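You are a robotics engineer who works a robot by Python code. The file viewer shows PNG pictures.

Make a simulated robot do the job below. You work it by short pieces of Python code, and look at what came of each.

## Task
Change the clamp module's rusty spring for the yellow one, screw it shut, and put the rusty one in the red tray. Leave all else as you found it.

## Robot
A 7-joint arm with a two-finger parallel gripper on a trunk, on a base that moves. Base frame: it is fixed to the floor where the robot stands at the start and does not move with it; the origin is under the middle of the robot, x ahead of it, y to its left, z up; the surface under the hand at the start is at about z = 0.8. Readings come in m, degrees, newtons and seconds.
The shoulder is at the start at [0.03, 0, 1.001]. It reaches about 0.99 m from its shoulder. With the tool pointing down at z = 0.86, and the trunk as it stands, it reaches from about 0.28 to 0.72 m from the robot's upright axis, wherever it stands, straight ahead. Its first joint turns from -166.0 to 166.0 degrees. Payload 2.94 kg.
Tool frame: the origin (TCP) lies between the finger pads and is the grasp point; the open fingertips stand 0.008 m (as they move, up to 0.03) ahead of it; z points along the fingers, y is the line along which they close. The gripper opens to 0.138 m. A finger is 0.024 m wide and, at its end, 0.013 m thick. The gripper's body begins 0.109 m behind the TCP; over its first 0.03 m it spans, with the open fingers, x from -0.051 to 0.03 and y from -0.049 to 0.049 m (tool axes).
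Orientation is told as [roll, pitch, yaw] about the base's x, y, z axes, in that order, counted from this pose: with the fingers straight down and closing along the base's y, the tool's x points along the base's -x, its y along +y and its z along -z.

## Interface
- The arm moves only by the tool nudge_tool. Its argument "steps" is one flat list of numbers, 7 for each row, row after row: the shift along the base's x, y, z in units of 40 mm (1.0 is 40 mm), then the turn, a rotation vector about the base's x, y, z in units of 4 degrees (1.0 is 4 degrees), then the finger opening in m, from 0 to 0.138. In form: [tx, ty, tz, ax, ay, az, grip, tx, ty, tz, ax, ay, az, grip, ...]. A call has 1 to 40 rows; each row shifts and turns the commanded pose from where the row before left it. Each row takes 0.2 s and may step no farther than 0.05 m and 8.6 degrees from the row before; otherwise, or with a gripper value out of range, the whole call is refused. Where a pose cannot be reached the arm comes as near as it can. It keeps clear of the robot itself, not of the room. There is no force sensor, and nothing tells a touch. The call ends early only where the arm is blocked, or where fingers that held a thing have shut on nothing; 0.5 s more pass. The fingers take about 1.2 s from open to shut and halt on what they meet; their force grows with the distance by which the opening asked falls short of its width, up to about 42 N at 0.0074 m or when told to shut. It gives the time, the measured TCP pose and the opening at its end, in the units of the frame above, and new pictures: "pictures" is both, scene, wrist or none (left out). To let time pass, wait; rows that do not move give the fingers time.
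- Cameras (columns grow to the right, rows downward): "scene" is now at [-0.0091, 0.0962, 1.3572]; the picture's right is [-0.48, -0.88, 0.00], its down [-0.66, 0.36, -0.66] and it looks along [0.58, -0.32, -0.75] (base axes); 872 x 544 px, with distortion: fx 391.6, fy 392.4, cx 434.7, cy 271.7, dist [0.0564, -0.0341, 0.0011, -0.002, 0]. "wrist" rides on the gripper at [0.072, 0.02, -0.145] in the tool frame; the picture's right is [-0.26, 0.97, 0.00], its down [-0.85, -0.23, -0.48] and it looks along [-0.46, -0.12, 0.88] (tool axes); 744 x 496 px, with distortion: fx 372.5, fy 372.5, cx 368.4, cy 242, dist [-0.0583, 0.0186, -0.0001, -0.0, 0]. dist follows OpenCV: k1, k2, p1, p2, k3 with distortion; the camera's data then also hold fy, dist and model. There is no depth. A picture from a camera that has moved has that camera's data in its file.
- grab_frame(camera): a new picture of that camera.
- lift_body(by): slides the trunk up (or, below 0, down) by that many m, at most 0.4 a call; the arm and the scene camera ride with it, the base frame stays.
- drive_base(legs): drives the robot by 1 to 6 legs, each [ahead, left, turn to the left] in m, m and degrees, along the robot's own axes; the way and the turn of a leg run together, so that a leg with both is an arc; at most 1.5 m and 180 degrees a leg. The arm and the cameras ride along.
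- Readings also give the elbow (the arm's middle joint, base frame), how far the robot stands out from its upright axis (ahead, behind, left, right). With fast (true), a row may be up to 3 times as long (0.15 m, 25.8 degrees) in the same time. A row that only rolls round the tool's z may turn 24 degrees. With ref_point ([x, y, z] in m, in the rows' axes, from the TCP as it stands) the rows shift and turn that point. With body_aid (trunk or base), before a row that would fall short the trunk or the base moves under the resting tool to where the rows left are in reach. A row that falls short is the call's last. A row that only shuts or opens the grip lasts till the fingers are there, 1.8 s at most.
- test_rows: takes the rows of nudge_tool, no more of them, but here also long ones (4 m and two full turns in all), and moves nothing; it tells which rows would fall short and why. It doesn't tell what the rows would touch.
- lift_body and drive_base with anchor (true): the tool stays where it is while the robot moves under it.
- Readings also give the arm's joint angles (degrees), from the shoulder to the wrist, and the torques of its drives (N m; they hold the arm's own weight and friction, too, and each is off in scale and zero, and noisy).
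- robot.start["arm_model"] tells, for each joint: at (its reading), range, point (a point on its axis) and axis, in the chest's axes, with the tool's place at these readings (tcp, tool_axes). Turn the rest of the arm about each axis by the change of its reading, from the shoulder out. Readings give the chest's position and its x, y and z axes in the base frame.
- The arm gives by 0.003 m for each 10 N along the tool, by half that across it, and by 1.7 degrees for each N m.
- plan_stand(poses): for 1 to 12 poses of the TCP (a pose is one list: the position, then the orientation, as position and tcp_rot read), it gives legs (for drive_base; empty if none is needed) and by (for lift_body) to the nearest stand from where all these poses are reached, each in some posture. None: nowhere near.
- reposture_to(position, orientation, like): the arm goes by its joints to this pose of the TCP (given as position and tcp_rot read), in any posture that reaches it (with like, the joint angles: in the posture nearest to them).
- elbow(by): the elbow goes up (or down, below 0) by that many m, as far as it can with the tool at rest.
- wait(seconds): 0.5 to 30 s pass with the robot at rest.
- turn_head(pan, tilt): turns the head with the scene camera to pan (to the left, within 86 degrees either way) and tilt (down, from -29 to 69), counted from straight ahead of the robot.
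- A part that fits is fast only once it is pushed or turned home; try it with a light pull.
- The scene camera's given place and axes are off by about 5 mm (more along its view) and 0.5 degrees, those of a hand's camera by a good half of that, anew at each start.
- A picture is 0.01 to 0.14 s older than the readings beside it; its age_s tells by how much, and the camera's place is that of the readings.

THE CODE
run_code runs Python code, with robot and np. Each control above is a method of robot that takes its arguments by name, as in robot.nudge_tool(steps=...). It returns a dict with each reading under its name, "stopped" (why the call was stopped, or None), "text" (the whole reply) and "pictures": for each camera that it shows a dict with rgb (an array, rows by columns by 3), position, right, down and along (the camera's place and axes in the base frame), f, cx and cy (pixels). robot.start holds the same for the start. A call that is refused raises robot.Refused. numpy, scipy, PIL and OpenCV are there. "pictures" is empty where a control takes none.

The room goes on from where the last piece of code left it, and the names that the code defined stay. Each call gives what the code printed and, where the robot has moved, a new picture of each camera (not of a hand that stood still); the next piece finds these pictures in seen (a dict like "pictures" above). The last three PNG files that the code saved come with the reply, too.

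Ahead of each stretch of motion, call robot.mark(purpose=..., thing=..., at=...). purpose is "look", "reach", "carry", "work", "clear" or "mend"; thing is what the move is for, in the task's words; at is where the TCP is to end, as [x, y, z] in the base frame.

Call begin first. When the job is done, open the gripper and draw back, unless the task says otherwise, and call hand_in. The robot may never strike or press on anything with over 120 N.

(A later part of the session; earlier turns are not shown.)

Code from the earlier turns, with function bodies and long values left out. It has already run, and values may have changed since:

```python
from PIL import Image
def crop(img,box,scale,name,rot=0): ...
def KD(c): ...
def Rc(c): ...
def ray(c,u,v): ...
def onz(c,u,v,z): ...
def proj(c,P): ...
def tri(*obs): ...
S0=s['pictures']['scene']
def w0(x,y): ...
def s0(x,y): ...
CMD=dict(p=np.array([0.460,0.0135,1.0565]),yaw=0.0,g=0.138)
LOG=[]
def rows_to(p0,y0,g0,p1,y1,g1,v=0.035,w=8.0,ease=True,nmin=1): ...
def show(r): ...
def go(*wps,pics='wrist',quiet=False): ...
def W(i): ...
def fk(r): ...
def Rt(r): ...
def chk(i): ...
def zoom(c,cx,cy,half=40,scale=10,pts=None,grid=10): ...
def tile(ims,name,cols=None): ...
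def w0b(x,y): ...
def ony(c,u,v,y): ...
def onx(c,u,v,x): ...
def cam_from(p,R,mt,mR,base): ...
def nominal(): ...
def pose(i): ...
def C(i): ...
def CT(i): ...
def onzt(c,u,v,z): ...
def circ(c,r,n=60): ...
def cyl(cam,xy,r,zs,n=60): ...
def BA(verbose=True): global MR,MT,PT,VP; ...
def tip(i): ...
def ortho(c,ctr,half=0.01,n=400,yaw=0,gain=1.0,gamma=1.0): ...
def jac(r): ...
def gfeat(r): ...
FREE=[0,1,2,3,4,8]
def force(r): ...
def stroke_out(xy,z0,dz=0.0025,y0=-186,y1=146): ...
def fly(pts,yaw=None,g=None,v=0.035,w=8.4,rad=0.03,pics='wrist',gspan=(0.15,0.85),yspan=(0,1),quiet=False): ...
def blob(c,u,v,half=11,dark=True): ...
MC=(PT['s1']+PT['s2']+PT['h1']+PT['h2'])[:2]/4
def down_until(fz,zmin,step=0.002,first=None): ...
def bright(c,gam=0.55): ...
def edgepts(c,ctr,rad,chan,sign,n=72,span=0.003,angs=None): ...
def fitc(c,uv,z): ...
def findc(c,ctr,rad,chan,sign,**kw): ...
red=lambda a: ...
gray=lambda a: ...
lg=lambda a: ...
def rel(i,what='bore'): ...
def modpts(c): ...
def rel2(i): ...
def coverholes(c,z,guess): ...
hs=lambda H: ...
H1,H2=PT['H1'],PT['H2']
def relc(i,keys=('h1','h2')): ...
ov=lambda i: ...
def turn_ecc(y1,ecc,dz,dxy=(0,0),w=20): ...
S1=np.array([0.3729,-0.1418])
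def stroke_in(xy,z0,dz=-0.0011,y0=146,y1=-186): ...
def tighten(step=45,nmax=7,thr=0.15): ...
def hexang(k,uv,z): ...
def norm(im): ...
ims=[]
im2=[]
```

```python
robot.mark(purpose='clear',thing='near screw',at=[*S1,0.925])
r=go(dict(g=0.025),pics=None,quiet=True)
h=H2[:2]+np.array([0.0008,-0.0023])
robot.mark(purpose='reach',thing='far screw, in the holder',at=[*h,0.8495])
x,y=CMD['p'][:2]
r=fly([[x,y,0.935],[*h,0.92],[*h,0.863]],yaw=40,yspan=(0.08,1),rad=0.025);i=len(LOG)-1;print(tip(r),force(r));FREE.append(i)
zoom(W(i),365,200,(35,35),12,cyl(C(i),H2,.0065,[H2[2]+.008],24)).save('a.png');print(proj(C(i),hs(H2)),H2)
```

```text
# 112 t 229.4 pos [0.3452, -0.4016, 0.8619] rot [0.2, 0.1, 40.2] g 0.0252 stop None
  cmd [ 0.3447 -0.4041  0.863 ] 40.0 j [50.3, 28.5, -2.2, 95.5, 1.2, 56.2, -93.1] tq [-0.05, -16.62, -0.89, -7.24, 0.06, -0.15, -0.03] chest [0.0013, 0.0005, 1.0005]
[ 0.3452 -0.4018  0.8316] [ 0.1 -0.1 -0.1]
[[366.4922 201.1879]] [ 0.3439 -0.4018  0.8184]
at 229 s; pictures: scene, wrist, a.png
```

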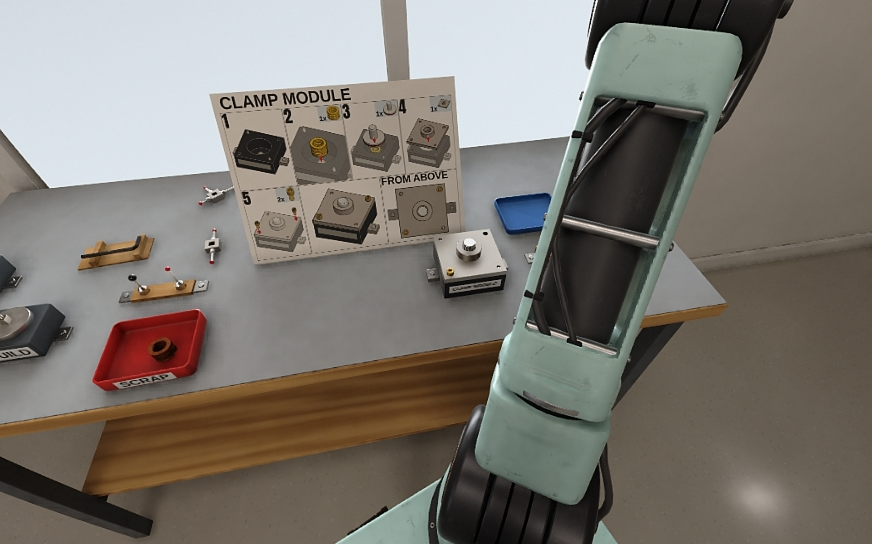

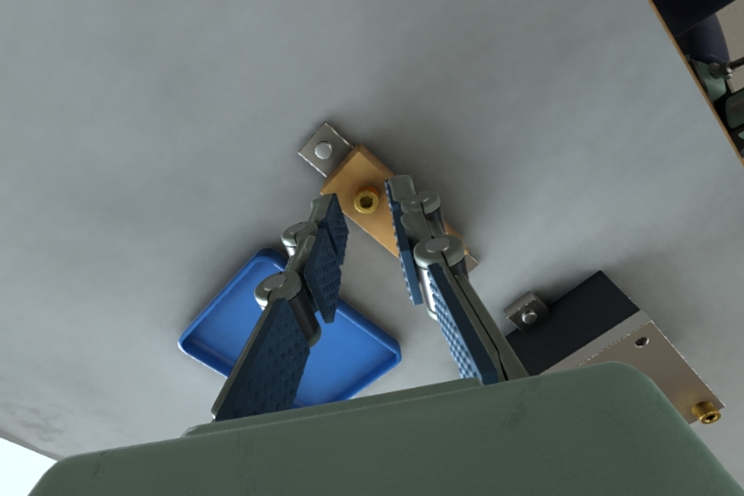

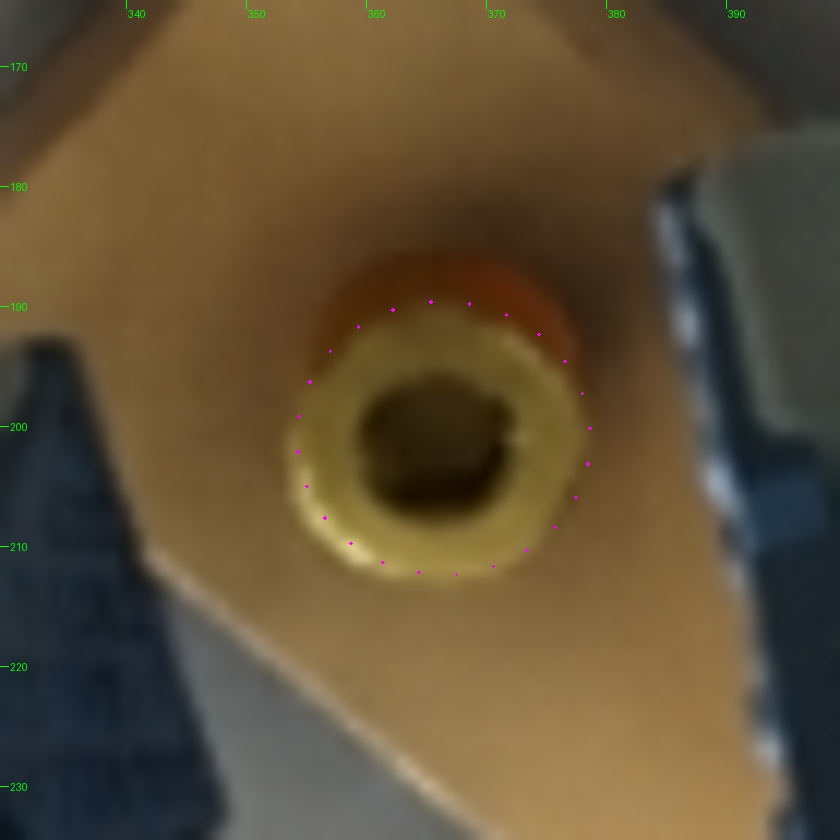

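```python
e=onz(C(i),365.9,201.8,H2[2]+.008)-tip(i);print(e*1000)
r=go(dict(d=[e[0],e[1],0],z=0.8503,g=0.022,v=0.01),pics=None);print(tip(r),force(r))
r=go(dict(g=0.0));ig=len(LOG)-1;print(tip(r),force(r))
s2=PT['s2'][:2]+np.array([0.0,-0.0024])
robot.mark(purpose='carry',thing='far screw, into the cover',at=[*s2,0.889])
x,y=CMD['p'][:2]
r=fly([[x,y,0.935],[*s2,0.935],[*s2,0.910]],yaw=136,yspan=(0.1,1),v=0.03,rad=0.025);i=len(LOG)-1;print(tip(r),force(r));FREE.append(i)
print('tip-s2',(tip(i)-PT['s2'])*1000)
tile([zoom(bright(W(ig),.7),365,200,(30,35),12,ov(ig)),zoom(W(i),365,200,(30,35),12,np.vstack([ov(i),cyl(C(i),PT['s2'],.0047,[.8526],30)]))],'a.png')
```

```text
[-0.8597 -0.1402 -5.1614]
# 113 t 230.3 pos [0.3422, -0.4014, 0.849] rot [0.1, 0.1, 39.7] g 0.0221 stop None
  cmd [ 0.3438 -0.4043  0.8503] 40.0 j [50.4, 29.4, -2.2, 96.4, 1.3, 54.4, -92.9] tq [-0.61, -15.23, -0.76, -6.9, 0.03, -0.26, 0.04] chest [0.0012, 0.0006, 1.0005]
[ 0.3432 -0.4013  0.8188] [ 0.4 -0.4 -2.4]
# 114 t 231.0 pos [0.3423, -0.4023, 0.8497] rot [0.1, 0.1, 39.7] g 0.0125 stop None
  cmd [ 0.3438 -0.4043  0.8503] 40.0 j [50.3, 29.4, -2.2, 96.4, 1.3, 54.3, -92.9] tq [-0.27, -15.48, -0.87, -7.53, 0.02, 0.04, 0.01] chest [0.0013, 0.0005, 1.0004]
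[ 0.344  -0.4022  0.8192] [-0.2  0.3 -0.2]
# 115 t 234.4 pos [0.4287, -0.2494, 0.9077] rot [0.1, -0.2, 135.8] g 0.0125 stop None
  cmd [ 0.4287 -0.2533  0.91  ] 136.0 j [47.6, 20.4, 19.2, 101.1, -7.6, 60.0, -161.5] tq [0.14, -13.87, 0.52, -7.62, 0.12, -0.17, -0.04] chest [0.0013, 0.0004, 1.0005]
[ 0.4292 -0.249   0.8781] [ 0.3  0.1 -0.2]
tip-s2 [ 0.4853  1.9082 17.5018]
at 234 s; pictures: scene, wrist, a.png
```

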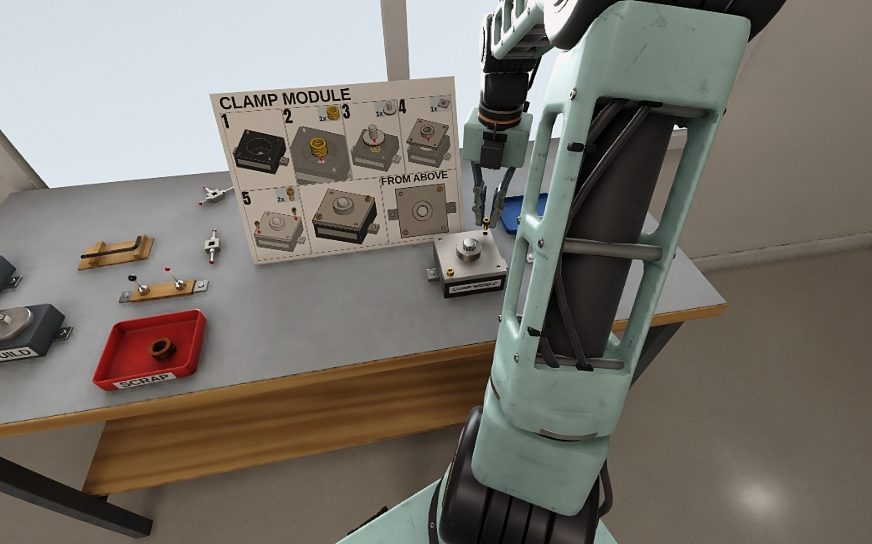

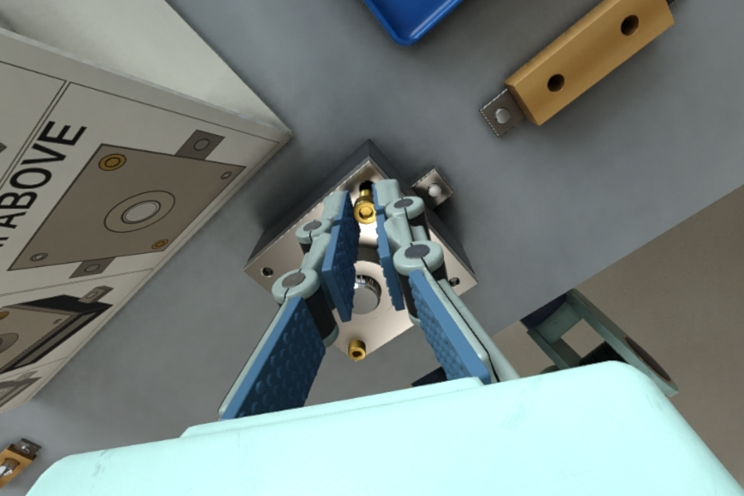

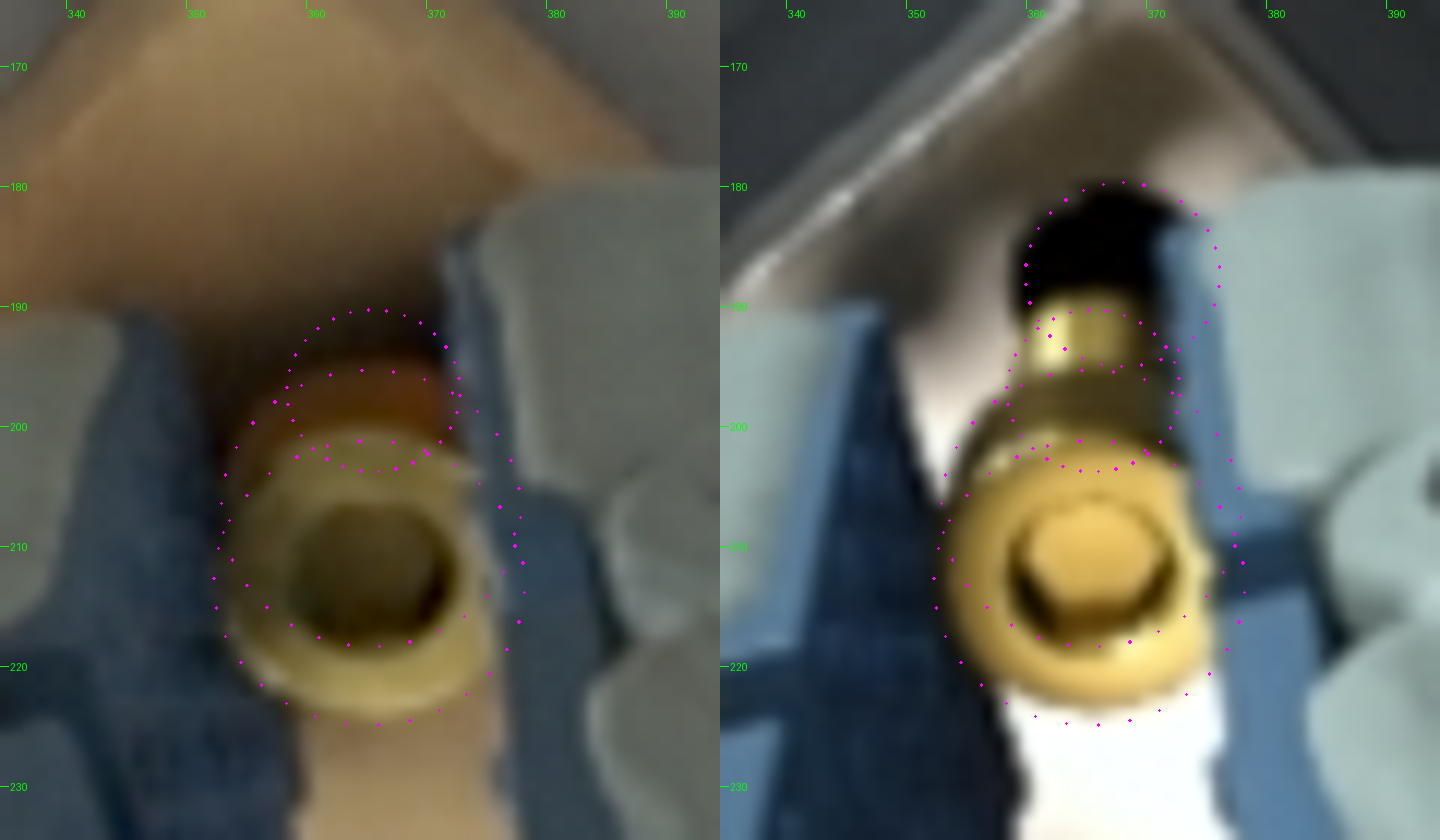

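```python
def reld(i):
    c=C(i);ds=[PT['h2']-findc(c,PT['h2'],.0034,lg,1,span=.0018)[0],PT['H1']-findc(c,PT['H1'],.005,lg,1,span=.002)[0]]
    print(i,'corr',(np.array(ds)*1000).round(1).tolist());return np.mean(ds,0)
d=reld(i);hole=onz(C(i),366.8,187.7,.8526)+d;print('hole',hole,(hole-PT['s2'])*1000)
tgt=(hole[:2]+PT['s2'][:2])/2
e=(tip(i)+d)[:2]-tgt;print('err',e*1000)
r=go(dict(d=[*(-0.85*e),0],z=0.9015,v=0.005,ease=False),quiet=True);i=len(LOG)-1;print(force(r),tip(r))
e=(tip(i)+reld(i))[:2]-tgt;print('err',e*1000)
r=go(dict(d=[*(-0.7*e),0],z=0.895,v=0.0035,ease=False),quiet=True);i=len(LOG)-1;f=force(r);print(f,(tip(i)+reld(i)-PT['s2'])*1000)
if f[2]>-2.5:
    r=down_until(-2.5,0.884,step=0.0015,first=0.8878);i=len(LOG)-1;print((tip(i)+reld(i)-PT['s2'])*1000)
print(CMD)
zoom(W(i),365,200,(30,35),12,ov(i)).save('a.png')
```

```text
115 corr [[-0.3, 0.2, 0.0], [-0.2, -0.5, 0.0]]
hole [ 0.429  -0.2506  0.8526] [ 0.2669  0.3146 -7.9607]
err [0.0647 1.5721]
[ 0.2 -0.2 -0.4] [ 0.4286 -0.2516  0.8703]
116 corr [[0.1, -0.1, 0.0], [0.5, -0.1, 0.0]]
err [ 0.0254 -0.9281]
117 corr [[-1.0, 0.7, 0.0], [-0.8, -0.1, 0.0]]
[ 0.1  0.  -0.1] [0.2261 0.5633 2.2187]
118 0.8878 [ 0.8 -1.5 -4.2] [ 0.4294 -0.2506  0.8575]
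118 corr [[-0.8, 0.6, 0.0], [-0.3, -0.1, 0.0]]
[ 0.0804  0.603  -3.017 ]
{'p': array([ 0.4287, -0.254 ,  0.8878]), 'yaw': np.float64(136.0), 'g': np.float64(0.0)}
at 237 s; pictures: scene, wrist, a.png
```

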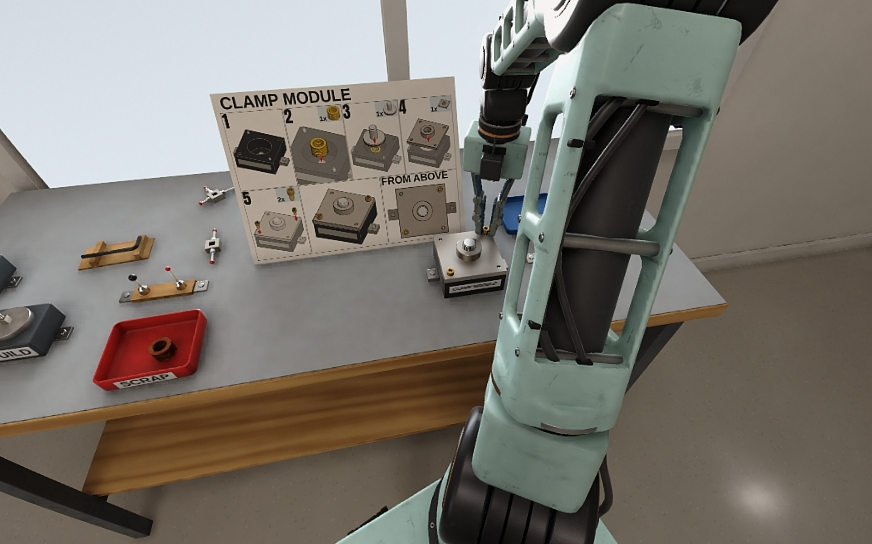

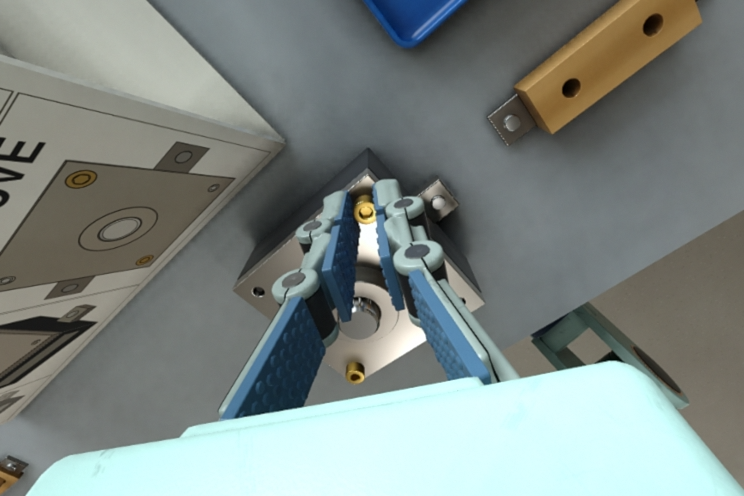

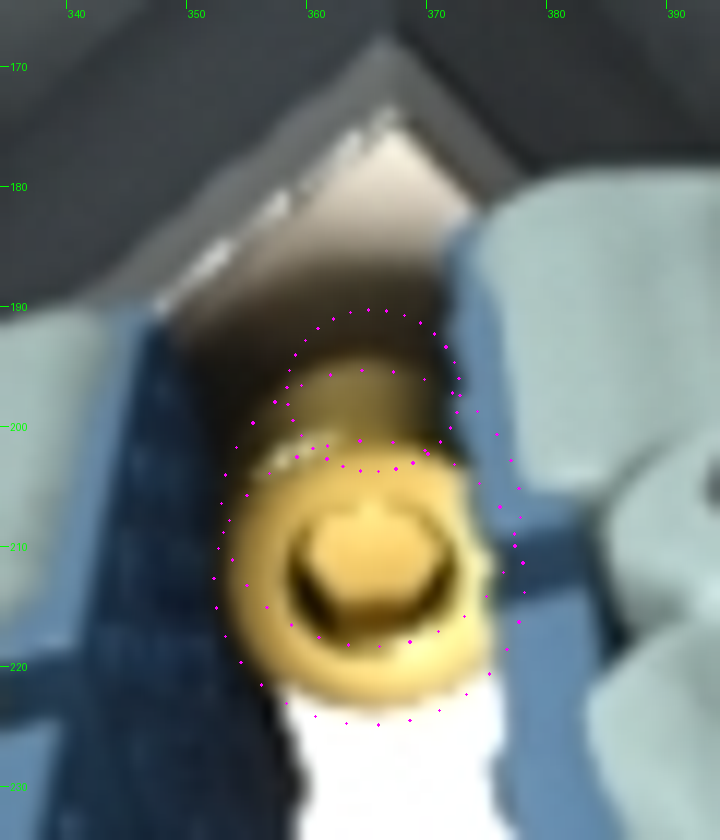

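```python
S2=np.array([0.4285,-0.2535])
robot.mark(purpose='work',thing='far screw: screw it in',at=[*S2,0.885])
n0=len(LOG)
r=go(dict(p=[*S2,0.8868],yaw=-200,w=21));print(force(r),tip(r))
if not r['stopped'] and abs(r['joint torques'][6])<0.15:
    for z0 in (0.8873,0.8866,0.8862):
        r,f=stroke_in(S2,z0,dz=-0.001,y0=136,y1=-200)
        if r['stopped'] or abs(r['joint torques'][6])>0.15: break
tile([zoom(W(k),365,200,(35,40),6) for k in range(n0,len(LOG))],'a.png',4)
```

```text
# 119 t 240.8 pos [0.4274, -0.2517, 0.8851] rot [-0.3, 0.1, 159.5] g 0.0125 stop None
  cmd [ 0.4285 -0.2535  0.8868] -200.0 j [-3.5, 27.6, -46.3, 102.8, 23.2, 59.6, 149.0] tq [0.88, -10.88, -5.53, -7.39, -0.77, -1.21, 0.01] chest [0.0001, 0.0003, 0.9999]
[ 0.1 -4.6 -3.4] [ 0.4283 -0.2511  0.8557]
121 F [-1.2 -2.9 -1.6] T7 0.07 yaw 159.7 tip [ 0.428  -0.2515  0.8548] [ 0.4287 -0.2512  0.8534] g 0.0128 j [-3.8, 27.9, -46.6, 103.0, 23.5, 59.2, 148.6] None
123 F [-0.7 -2.2  0.8] T7 0.04 yaw 159.7 tip [ 0.429  -0.2508  0.8541] [ 0.4284 -0.2508  0.8523] g 0.0134 j [-4.0, 28.0, -46.8, 103.2, 23.9, 59.0, 148.4] None
125 F [-1.4 -2.3 -1.5] T7 0.03 yaw 159.9 tip [ 0.4297 -0.2508  0.8531] [ 0.4288 -0.2514  0.8519] g 0.0136 j [-3.2, 27.8, -45.7, 103.0, 23.2, 59.0, 148.7] None
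at 267 s; pictures: scene, wrist, a.png
```

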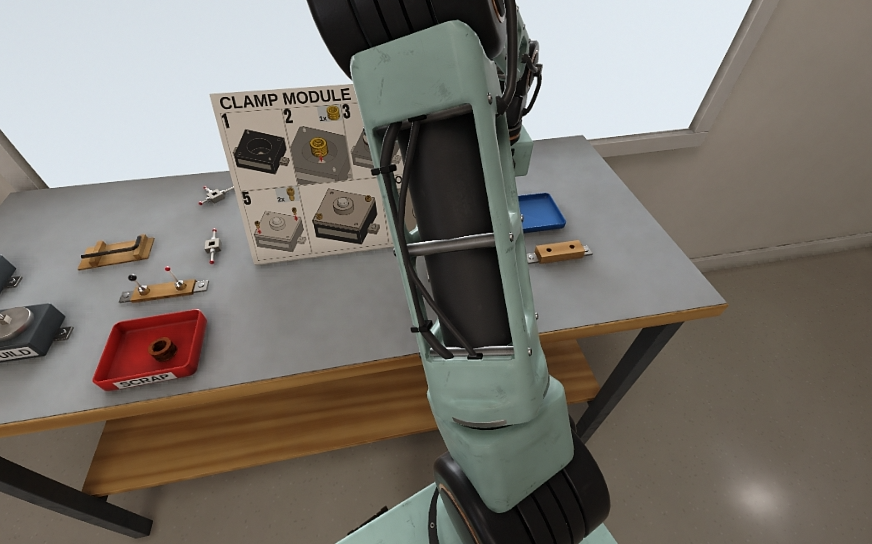

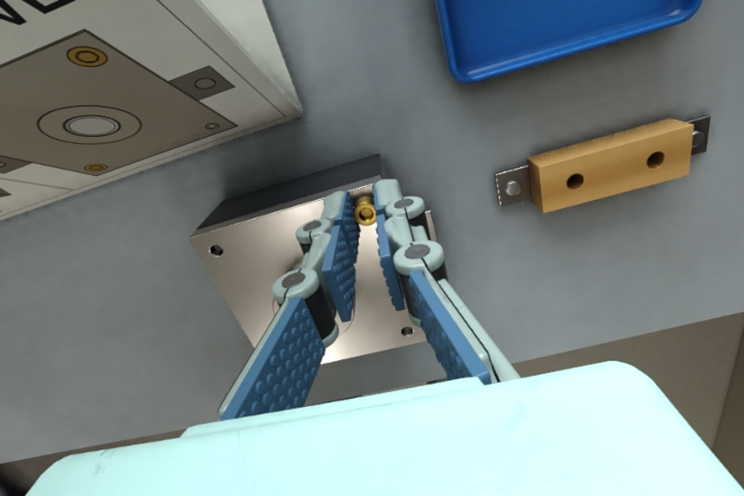

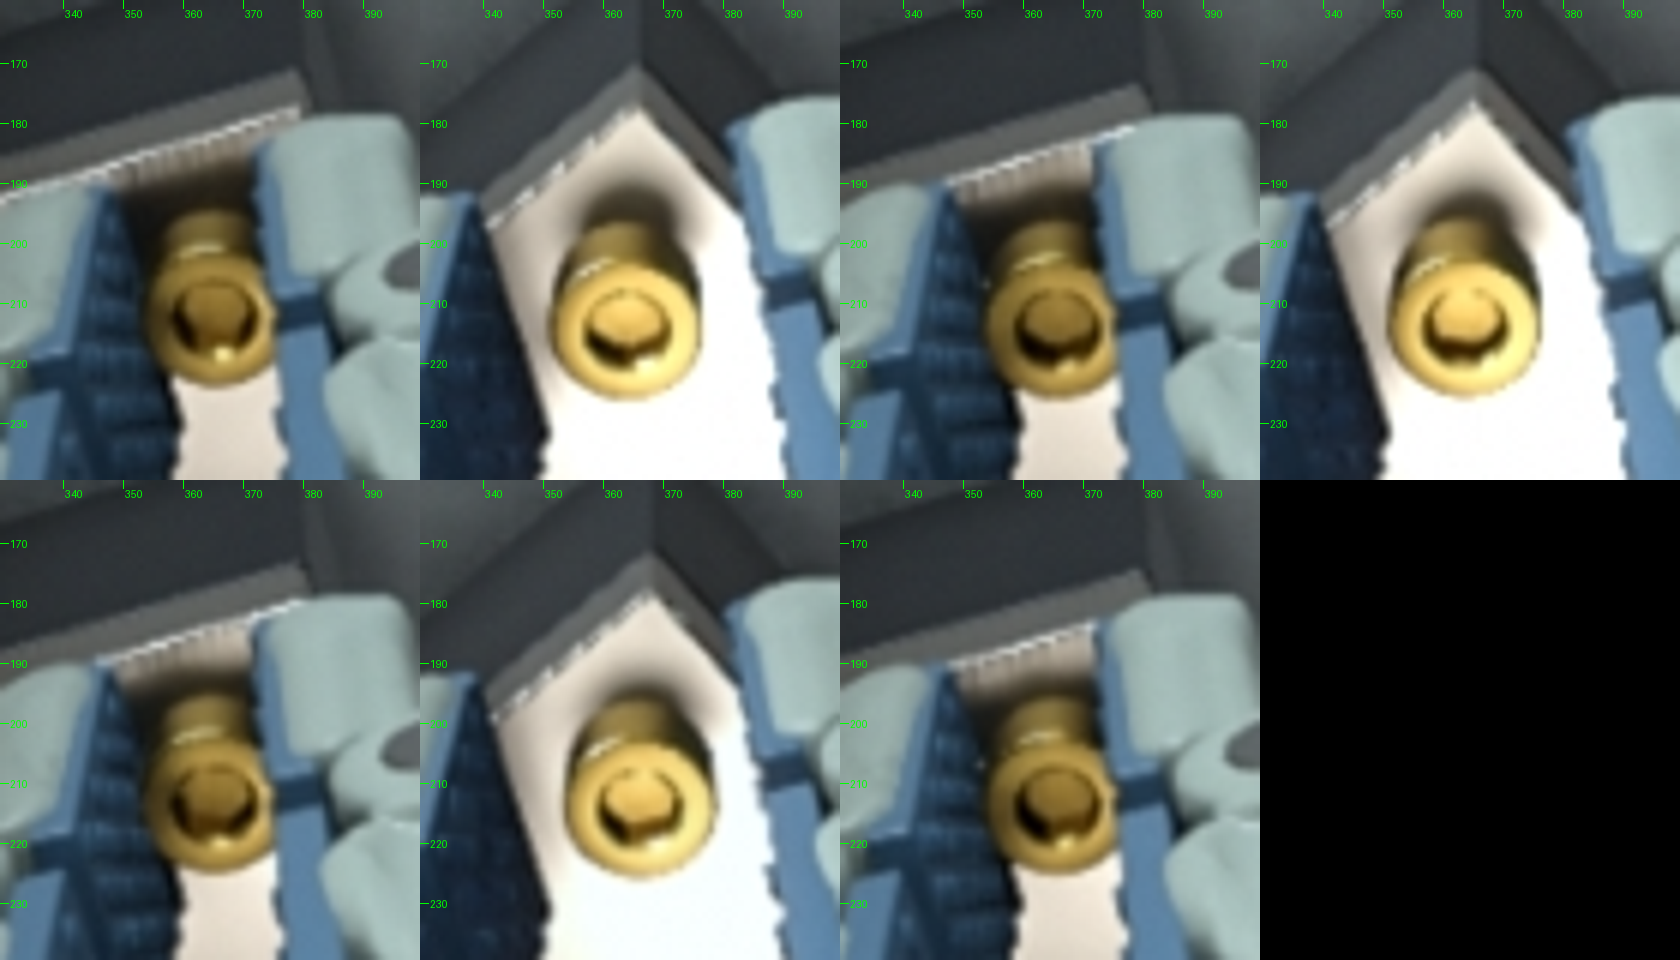

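```python
n0=len(LOG)
r=go(dict(g=0.022,d=[0,0,0.001]),dict(g=0.022),dict(p=[0.4285,-0.2531,0.8868],yaw=0,w=23),quiet=True);print(tip(r),force(r),r['chest position'])
r=go(dict(g=0.0),dict(yaw=-100,w=20),quiet=True);print(tip(r),force(r),r['joint torques'][6],r['grip_width'])
r=tighten(step=30,nmax=3)
r=tighten(step=30,nmax=1)
ims=[];im2=[]
for k in range(n0,len(LOG)):
    p=onz(C(k),365.7,212,0.861);o=ortho(C(k),p,half=0.008,n=300);ims.append(norm(o));im2.append(ortho(C(k),p,half=0.008,n=300,gain=1.3))
tile(ims+im2,'a.png',len(ims))
```

```text
[ 0.4291 -0.2506  0.8527] [-1.4 -0.7 -2.7] [0.0004, 0.0, 0.9998]
[ 0.4286 -0.2506  0.8524] [-0.4  0.4  0.6] 0.12 0.0128
128 -130.0 -129.7 T7 0.25 [0.1 0.1 0.8] 0.0128
129 -160.0 -159.5 T7 0.16 [-0.3 -2.3 -0.5] 0.0132
at 273 s; pictures: scene, wrist, a.png
```

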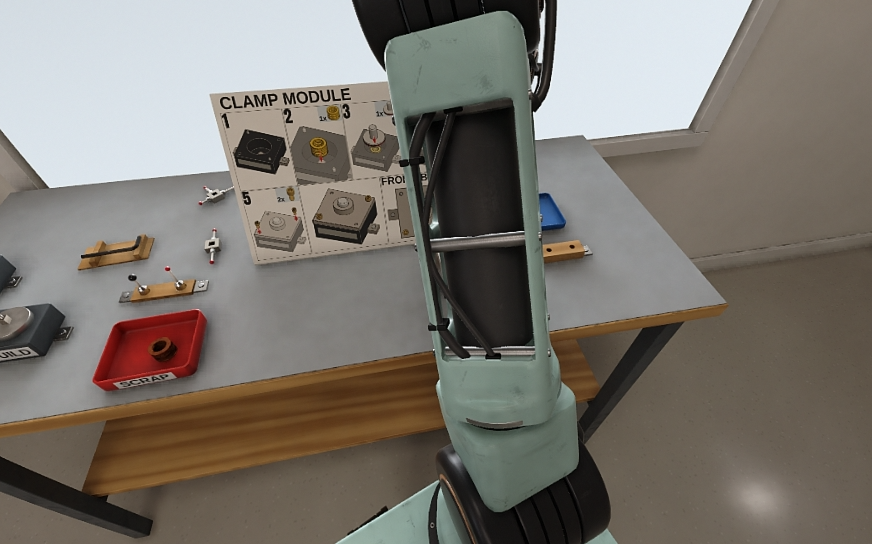

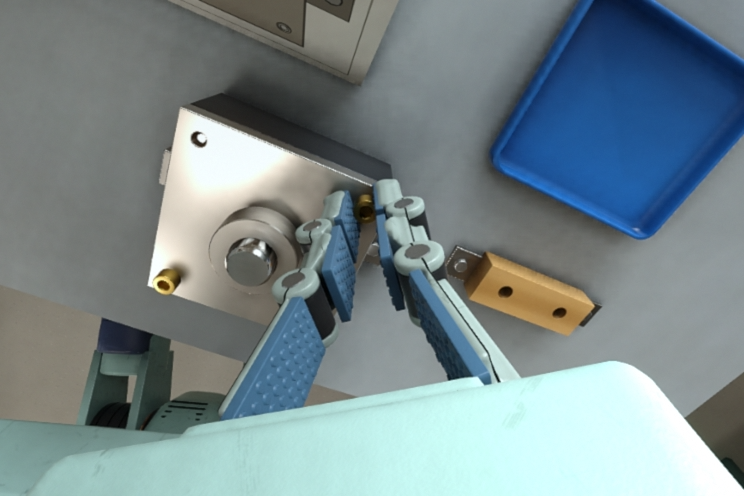

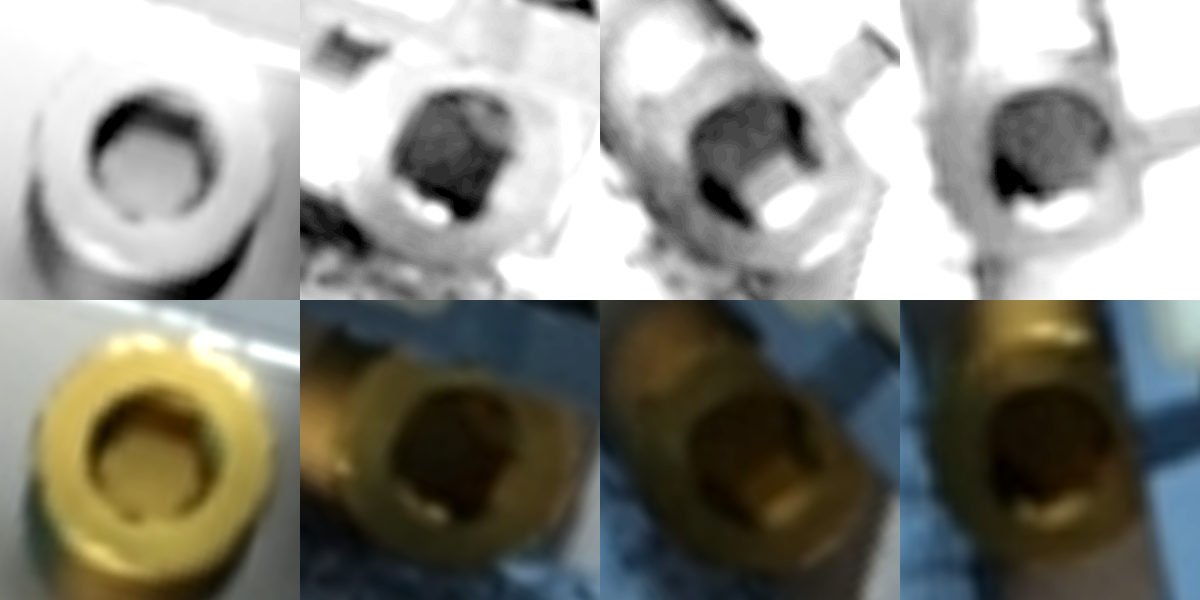

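```python
r=tighten(step=40,nmax=1)
ims=[];im2=[]
for k in range(len(LOG)-3,len(LOG)):
    p=onz(C(k),365.7,212.7,0.861);o=ortho(C(k),p,half=0.008,n=300);ims.append(norm(o));im2.append(ortho(C(k),p,half=0.008,n=300,gain=1.8))
tile(ims+im2,'a.png',len(ims))
```

```text
130 -200.0 160.3 T7 0.29 [-0.5 -2.6  0.5] 0.0128
at 274 s; pictures: scene, wrist, a.png
```

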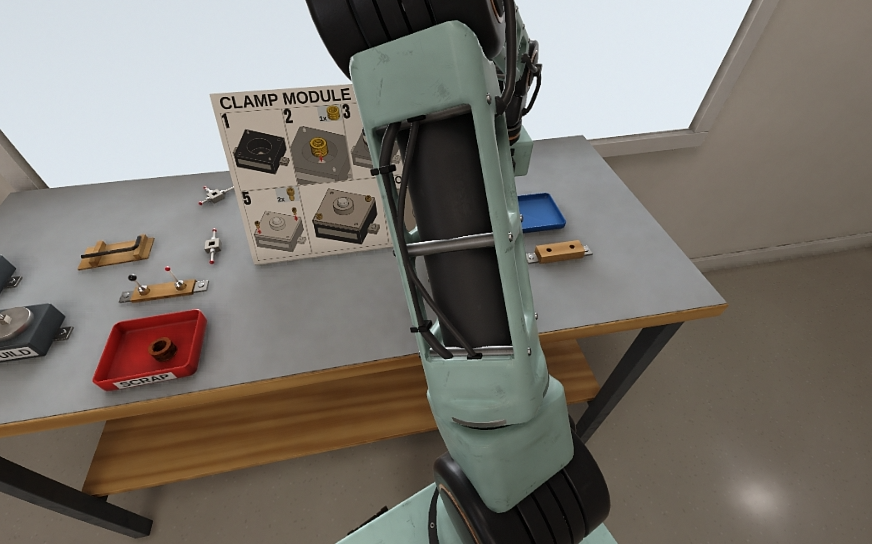

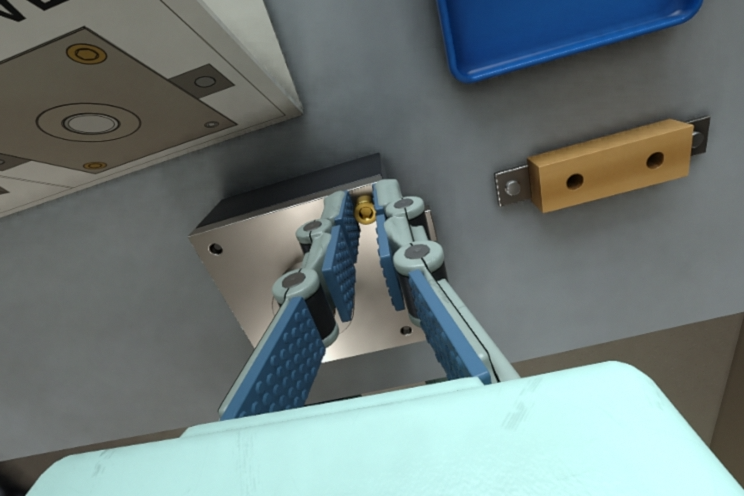

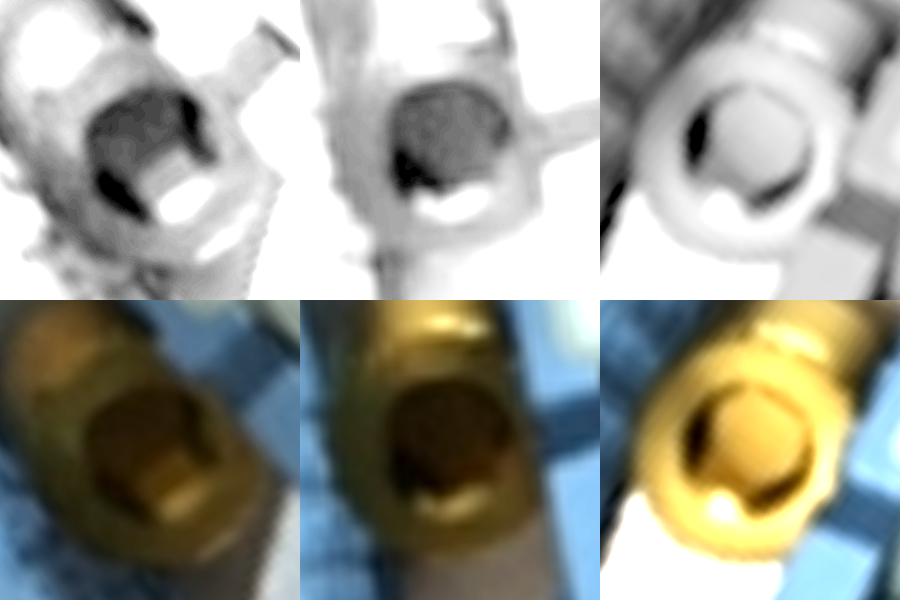

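```python
robot.mark(purpose='clear',thing='clamp module',at=[0.385,-0.27,1.02])
r=go(dict(g=0.026,d=[0,0,0.001]),dict(g=0.026),pics=None,quiet=True)
x,y=CMD['p'][:2]
r=fly([[x,y,0.95],[0.385,-0.27,1.02]],g=0.138,gspan=(0.35,1.0),v=0.025,pics='both');i=len(LOG)-1
def modpts(c): return np.vstack([cyl(c,PT['s1'],.0065,[.8527,.8608],24),cyl(c,PT['s2'],.0065,[.8527,.8608],24),cyl(c,MC,.0225,[.8675]),cyl(c,MC,.0105,[.8785],40)])
zoom(W(i),*proj(C(i),[*MC,.855])[0],(110,90),5,modpts(C(i))).save('a.png')
zoom(W(112),706,412,30,12,cyl(C(112),PT['s1'],.0065,[.8527,.8608],24)).save('b.png')
Sn=r['pictures']['scene']
tile([zoom(S0,130,280,(130,120),3),zoom(Sn,130,280,(130,120),3)],'c.png')
```

```text
# 132 t 276.8 pos [0.3852, -0.2696, 1.0157] rot [0.2, 0.2, 160.0] g 0.1383 stop None
  cmd [ 0.385 -0.27   1.02 ] -200.0 j [-6.5, 15.3, -52.5, 95.2, 12.4, 75.4, 151.8] tq [-0.1, -9.74, -2.87, -8.3, -0.01, 0.01, -0.05] chest [0.0004, -0.0001, 0.9999]
at 277 s; pictures: scene, wrist, a.png, b.png, c.png
```

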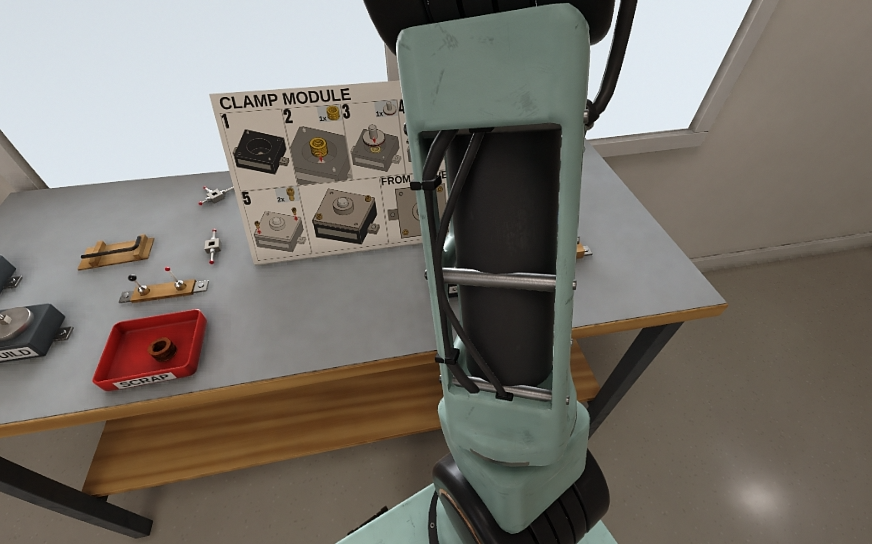

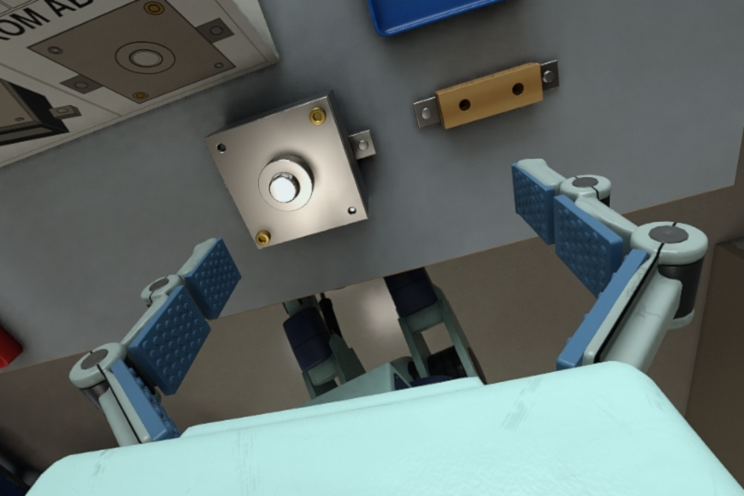

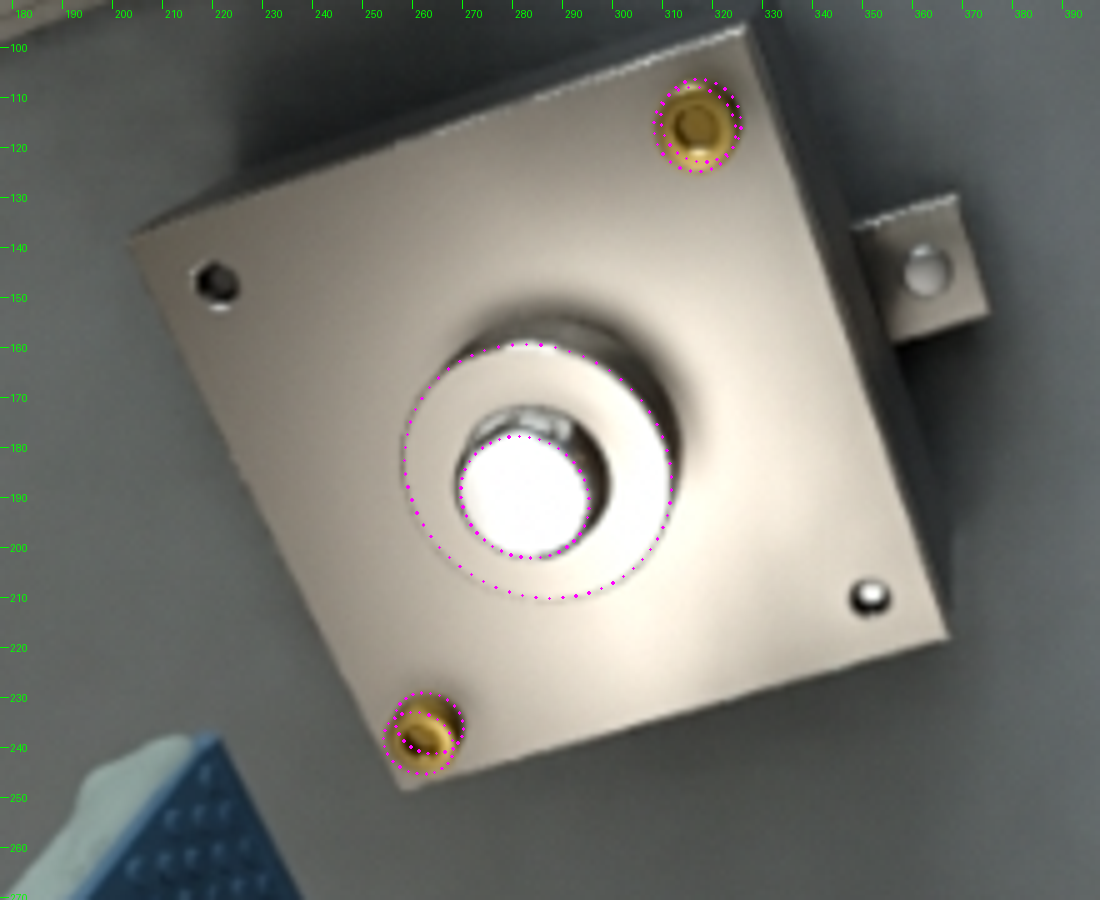

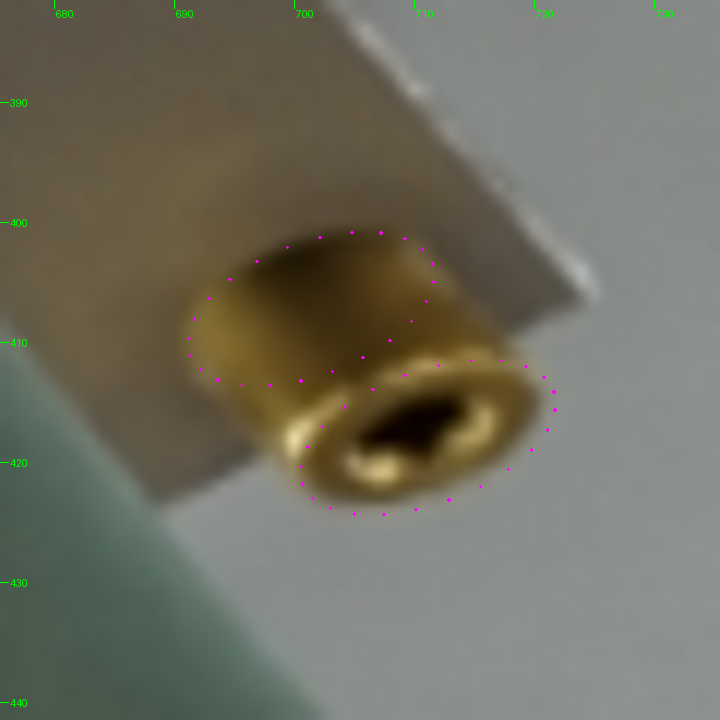

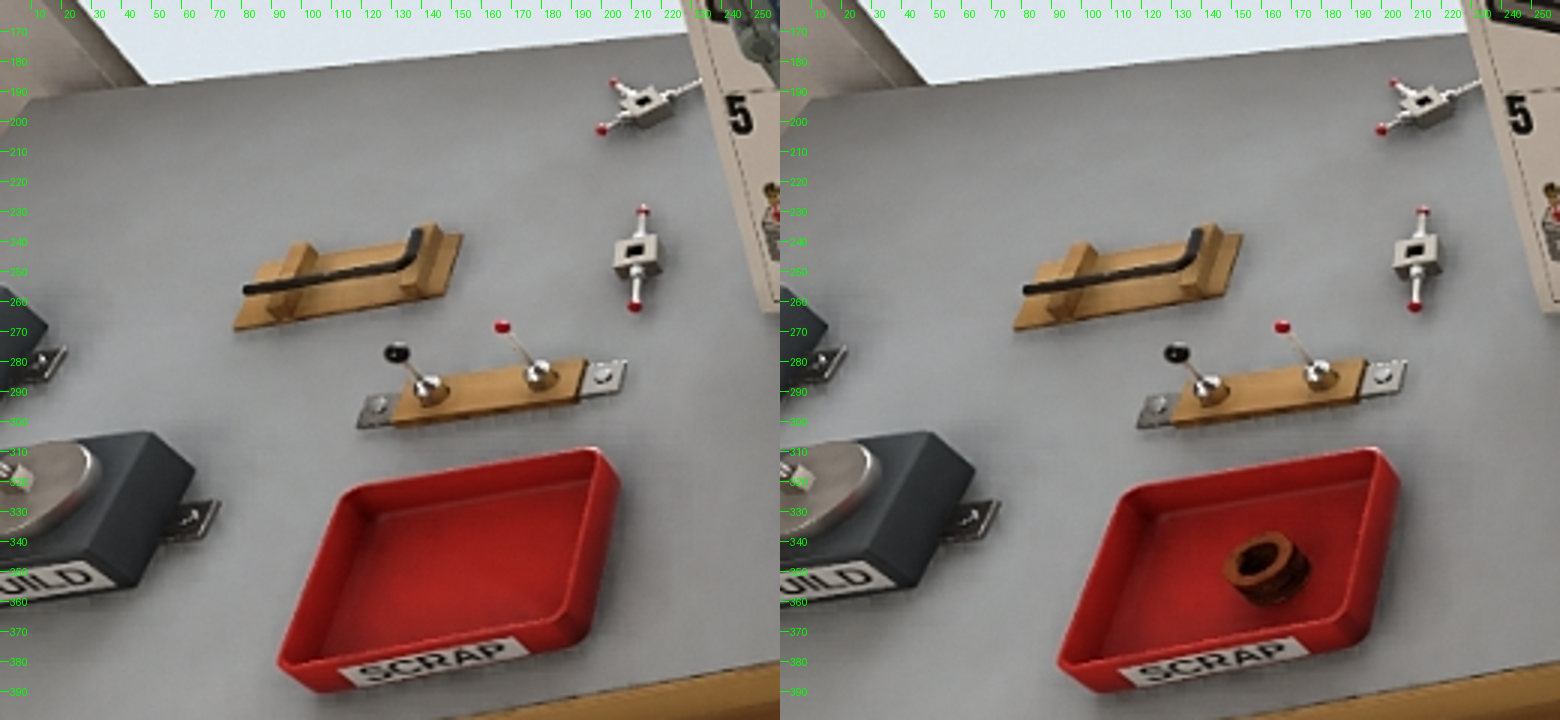

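Request:
hand_in()

```text
Handed in.
```

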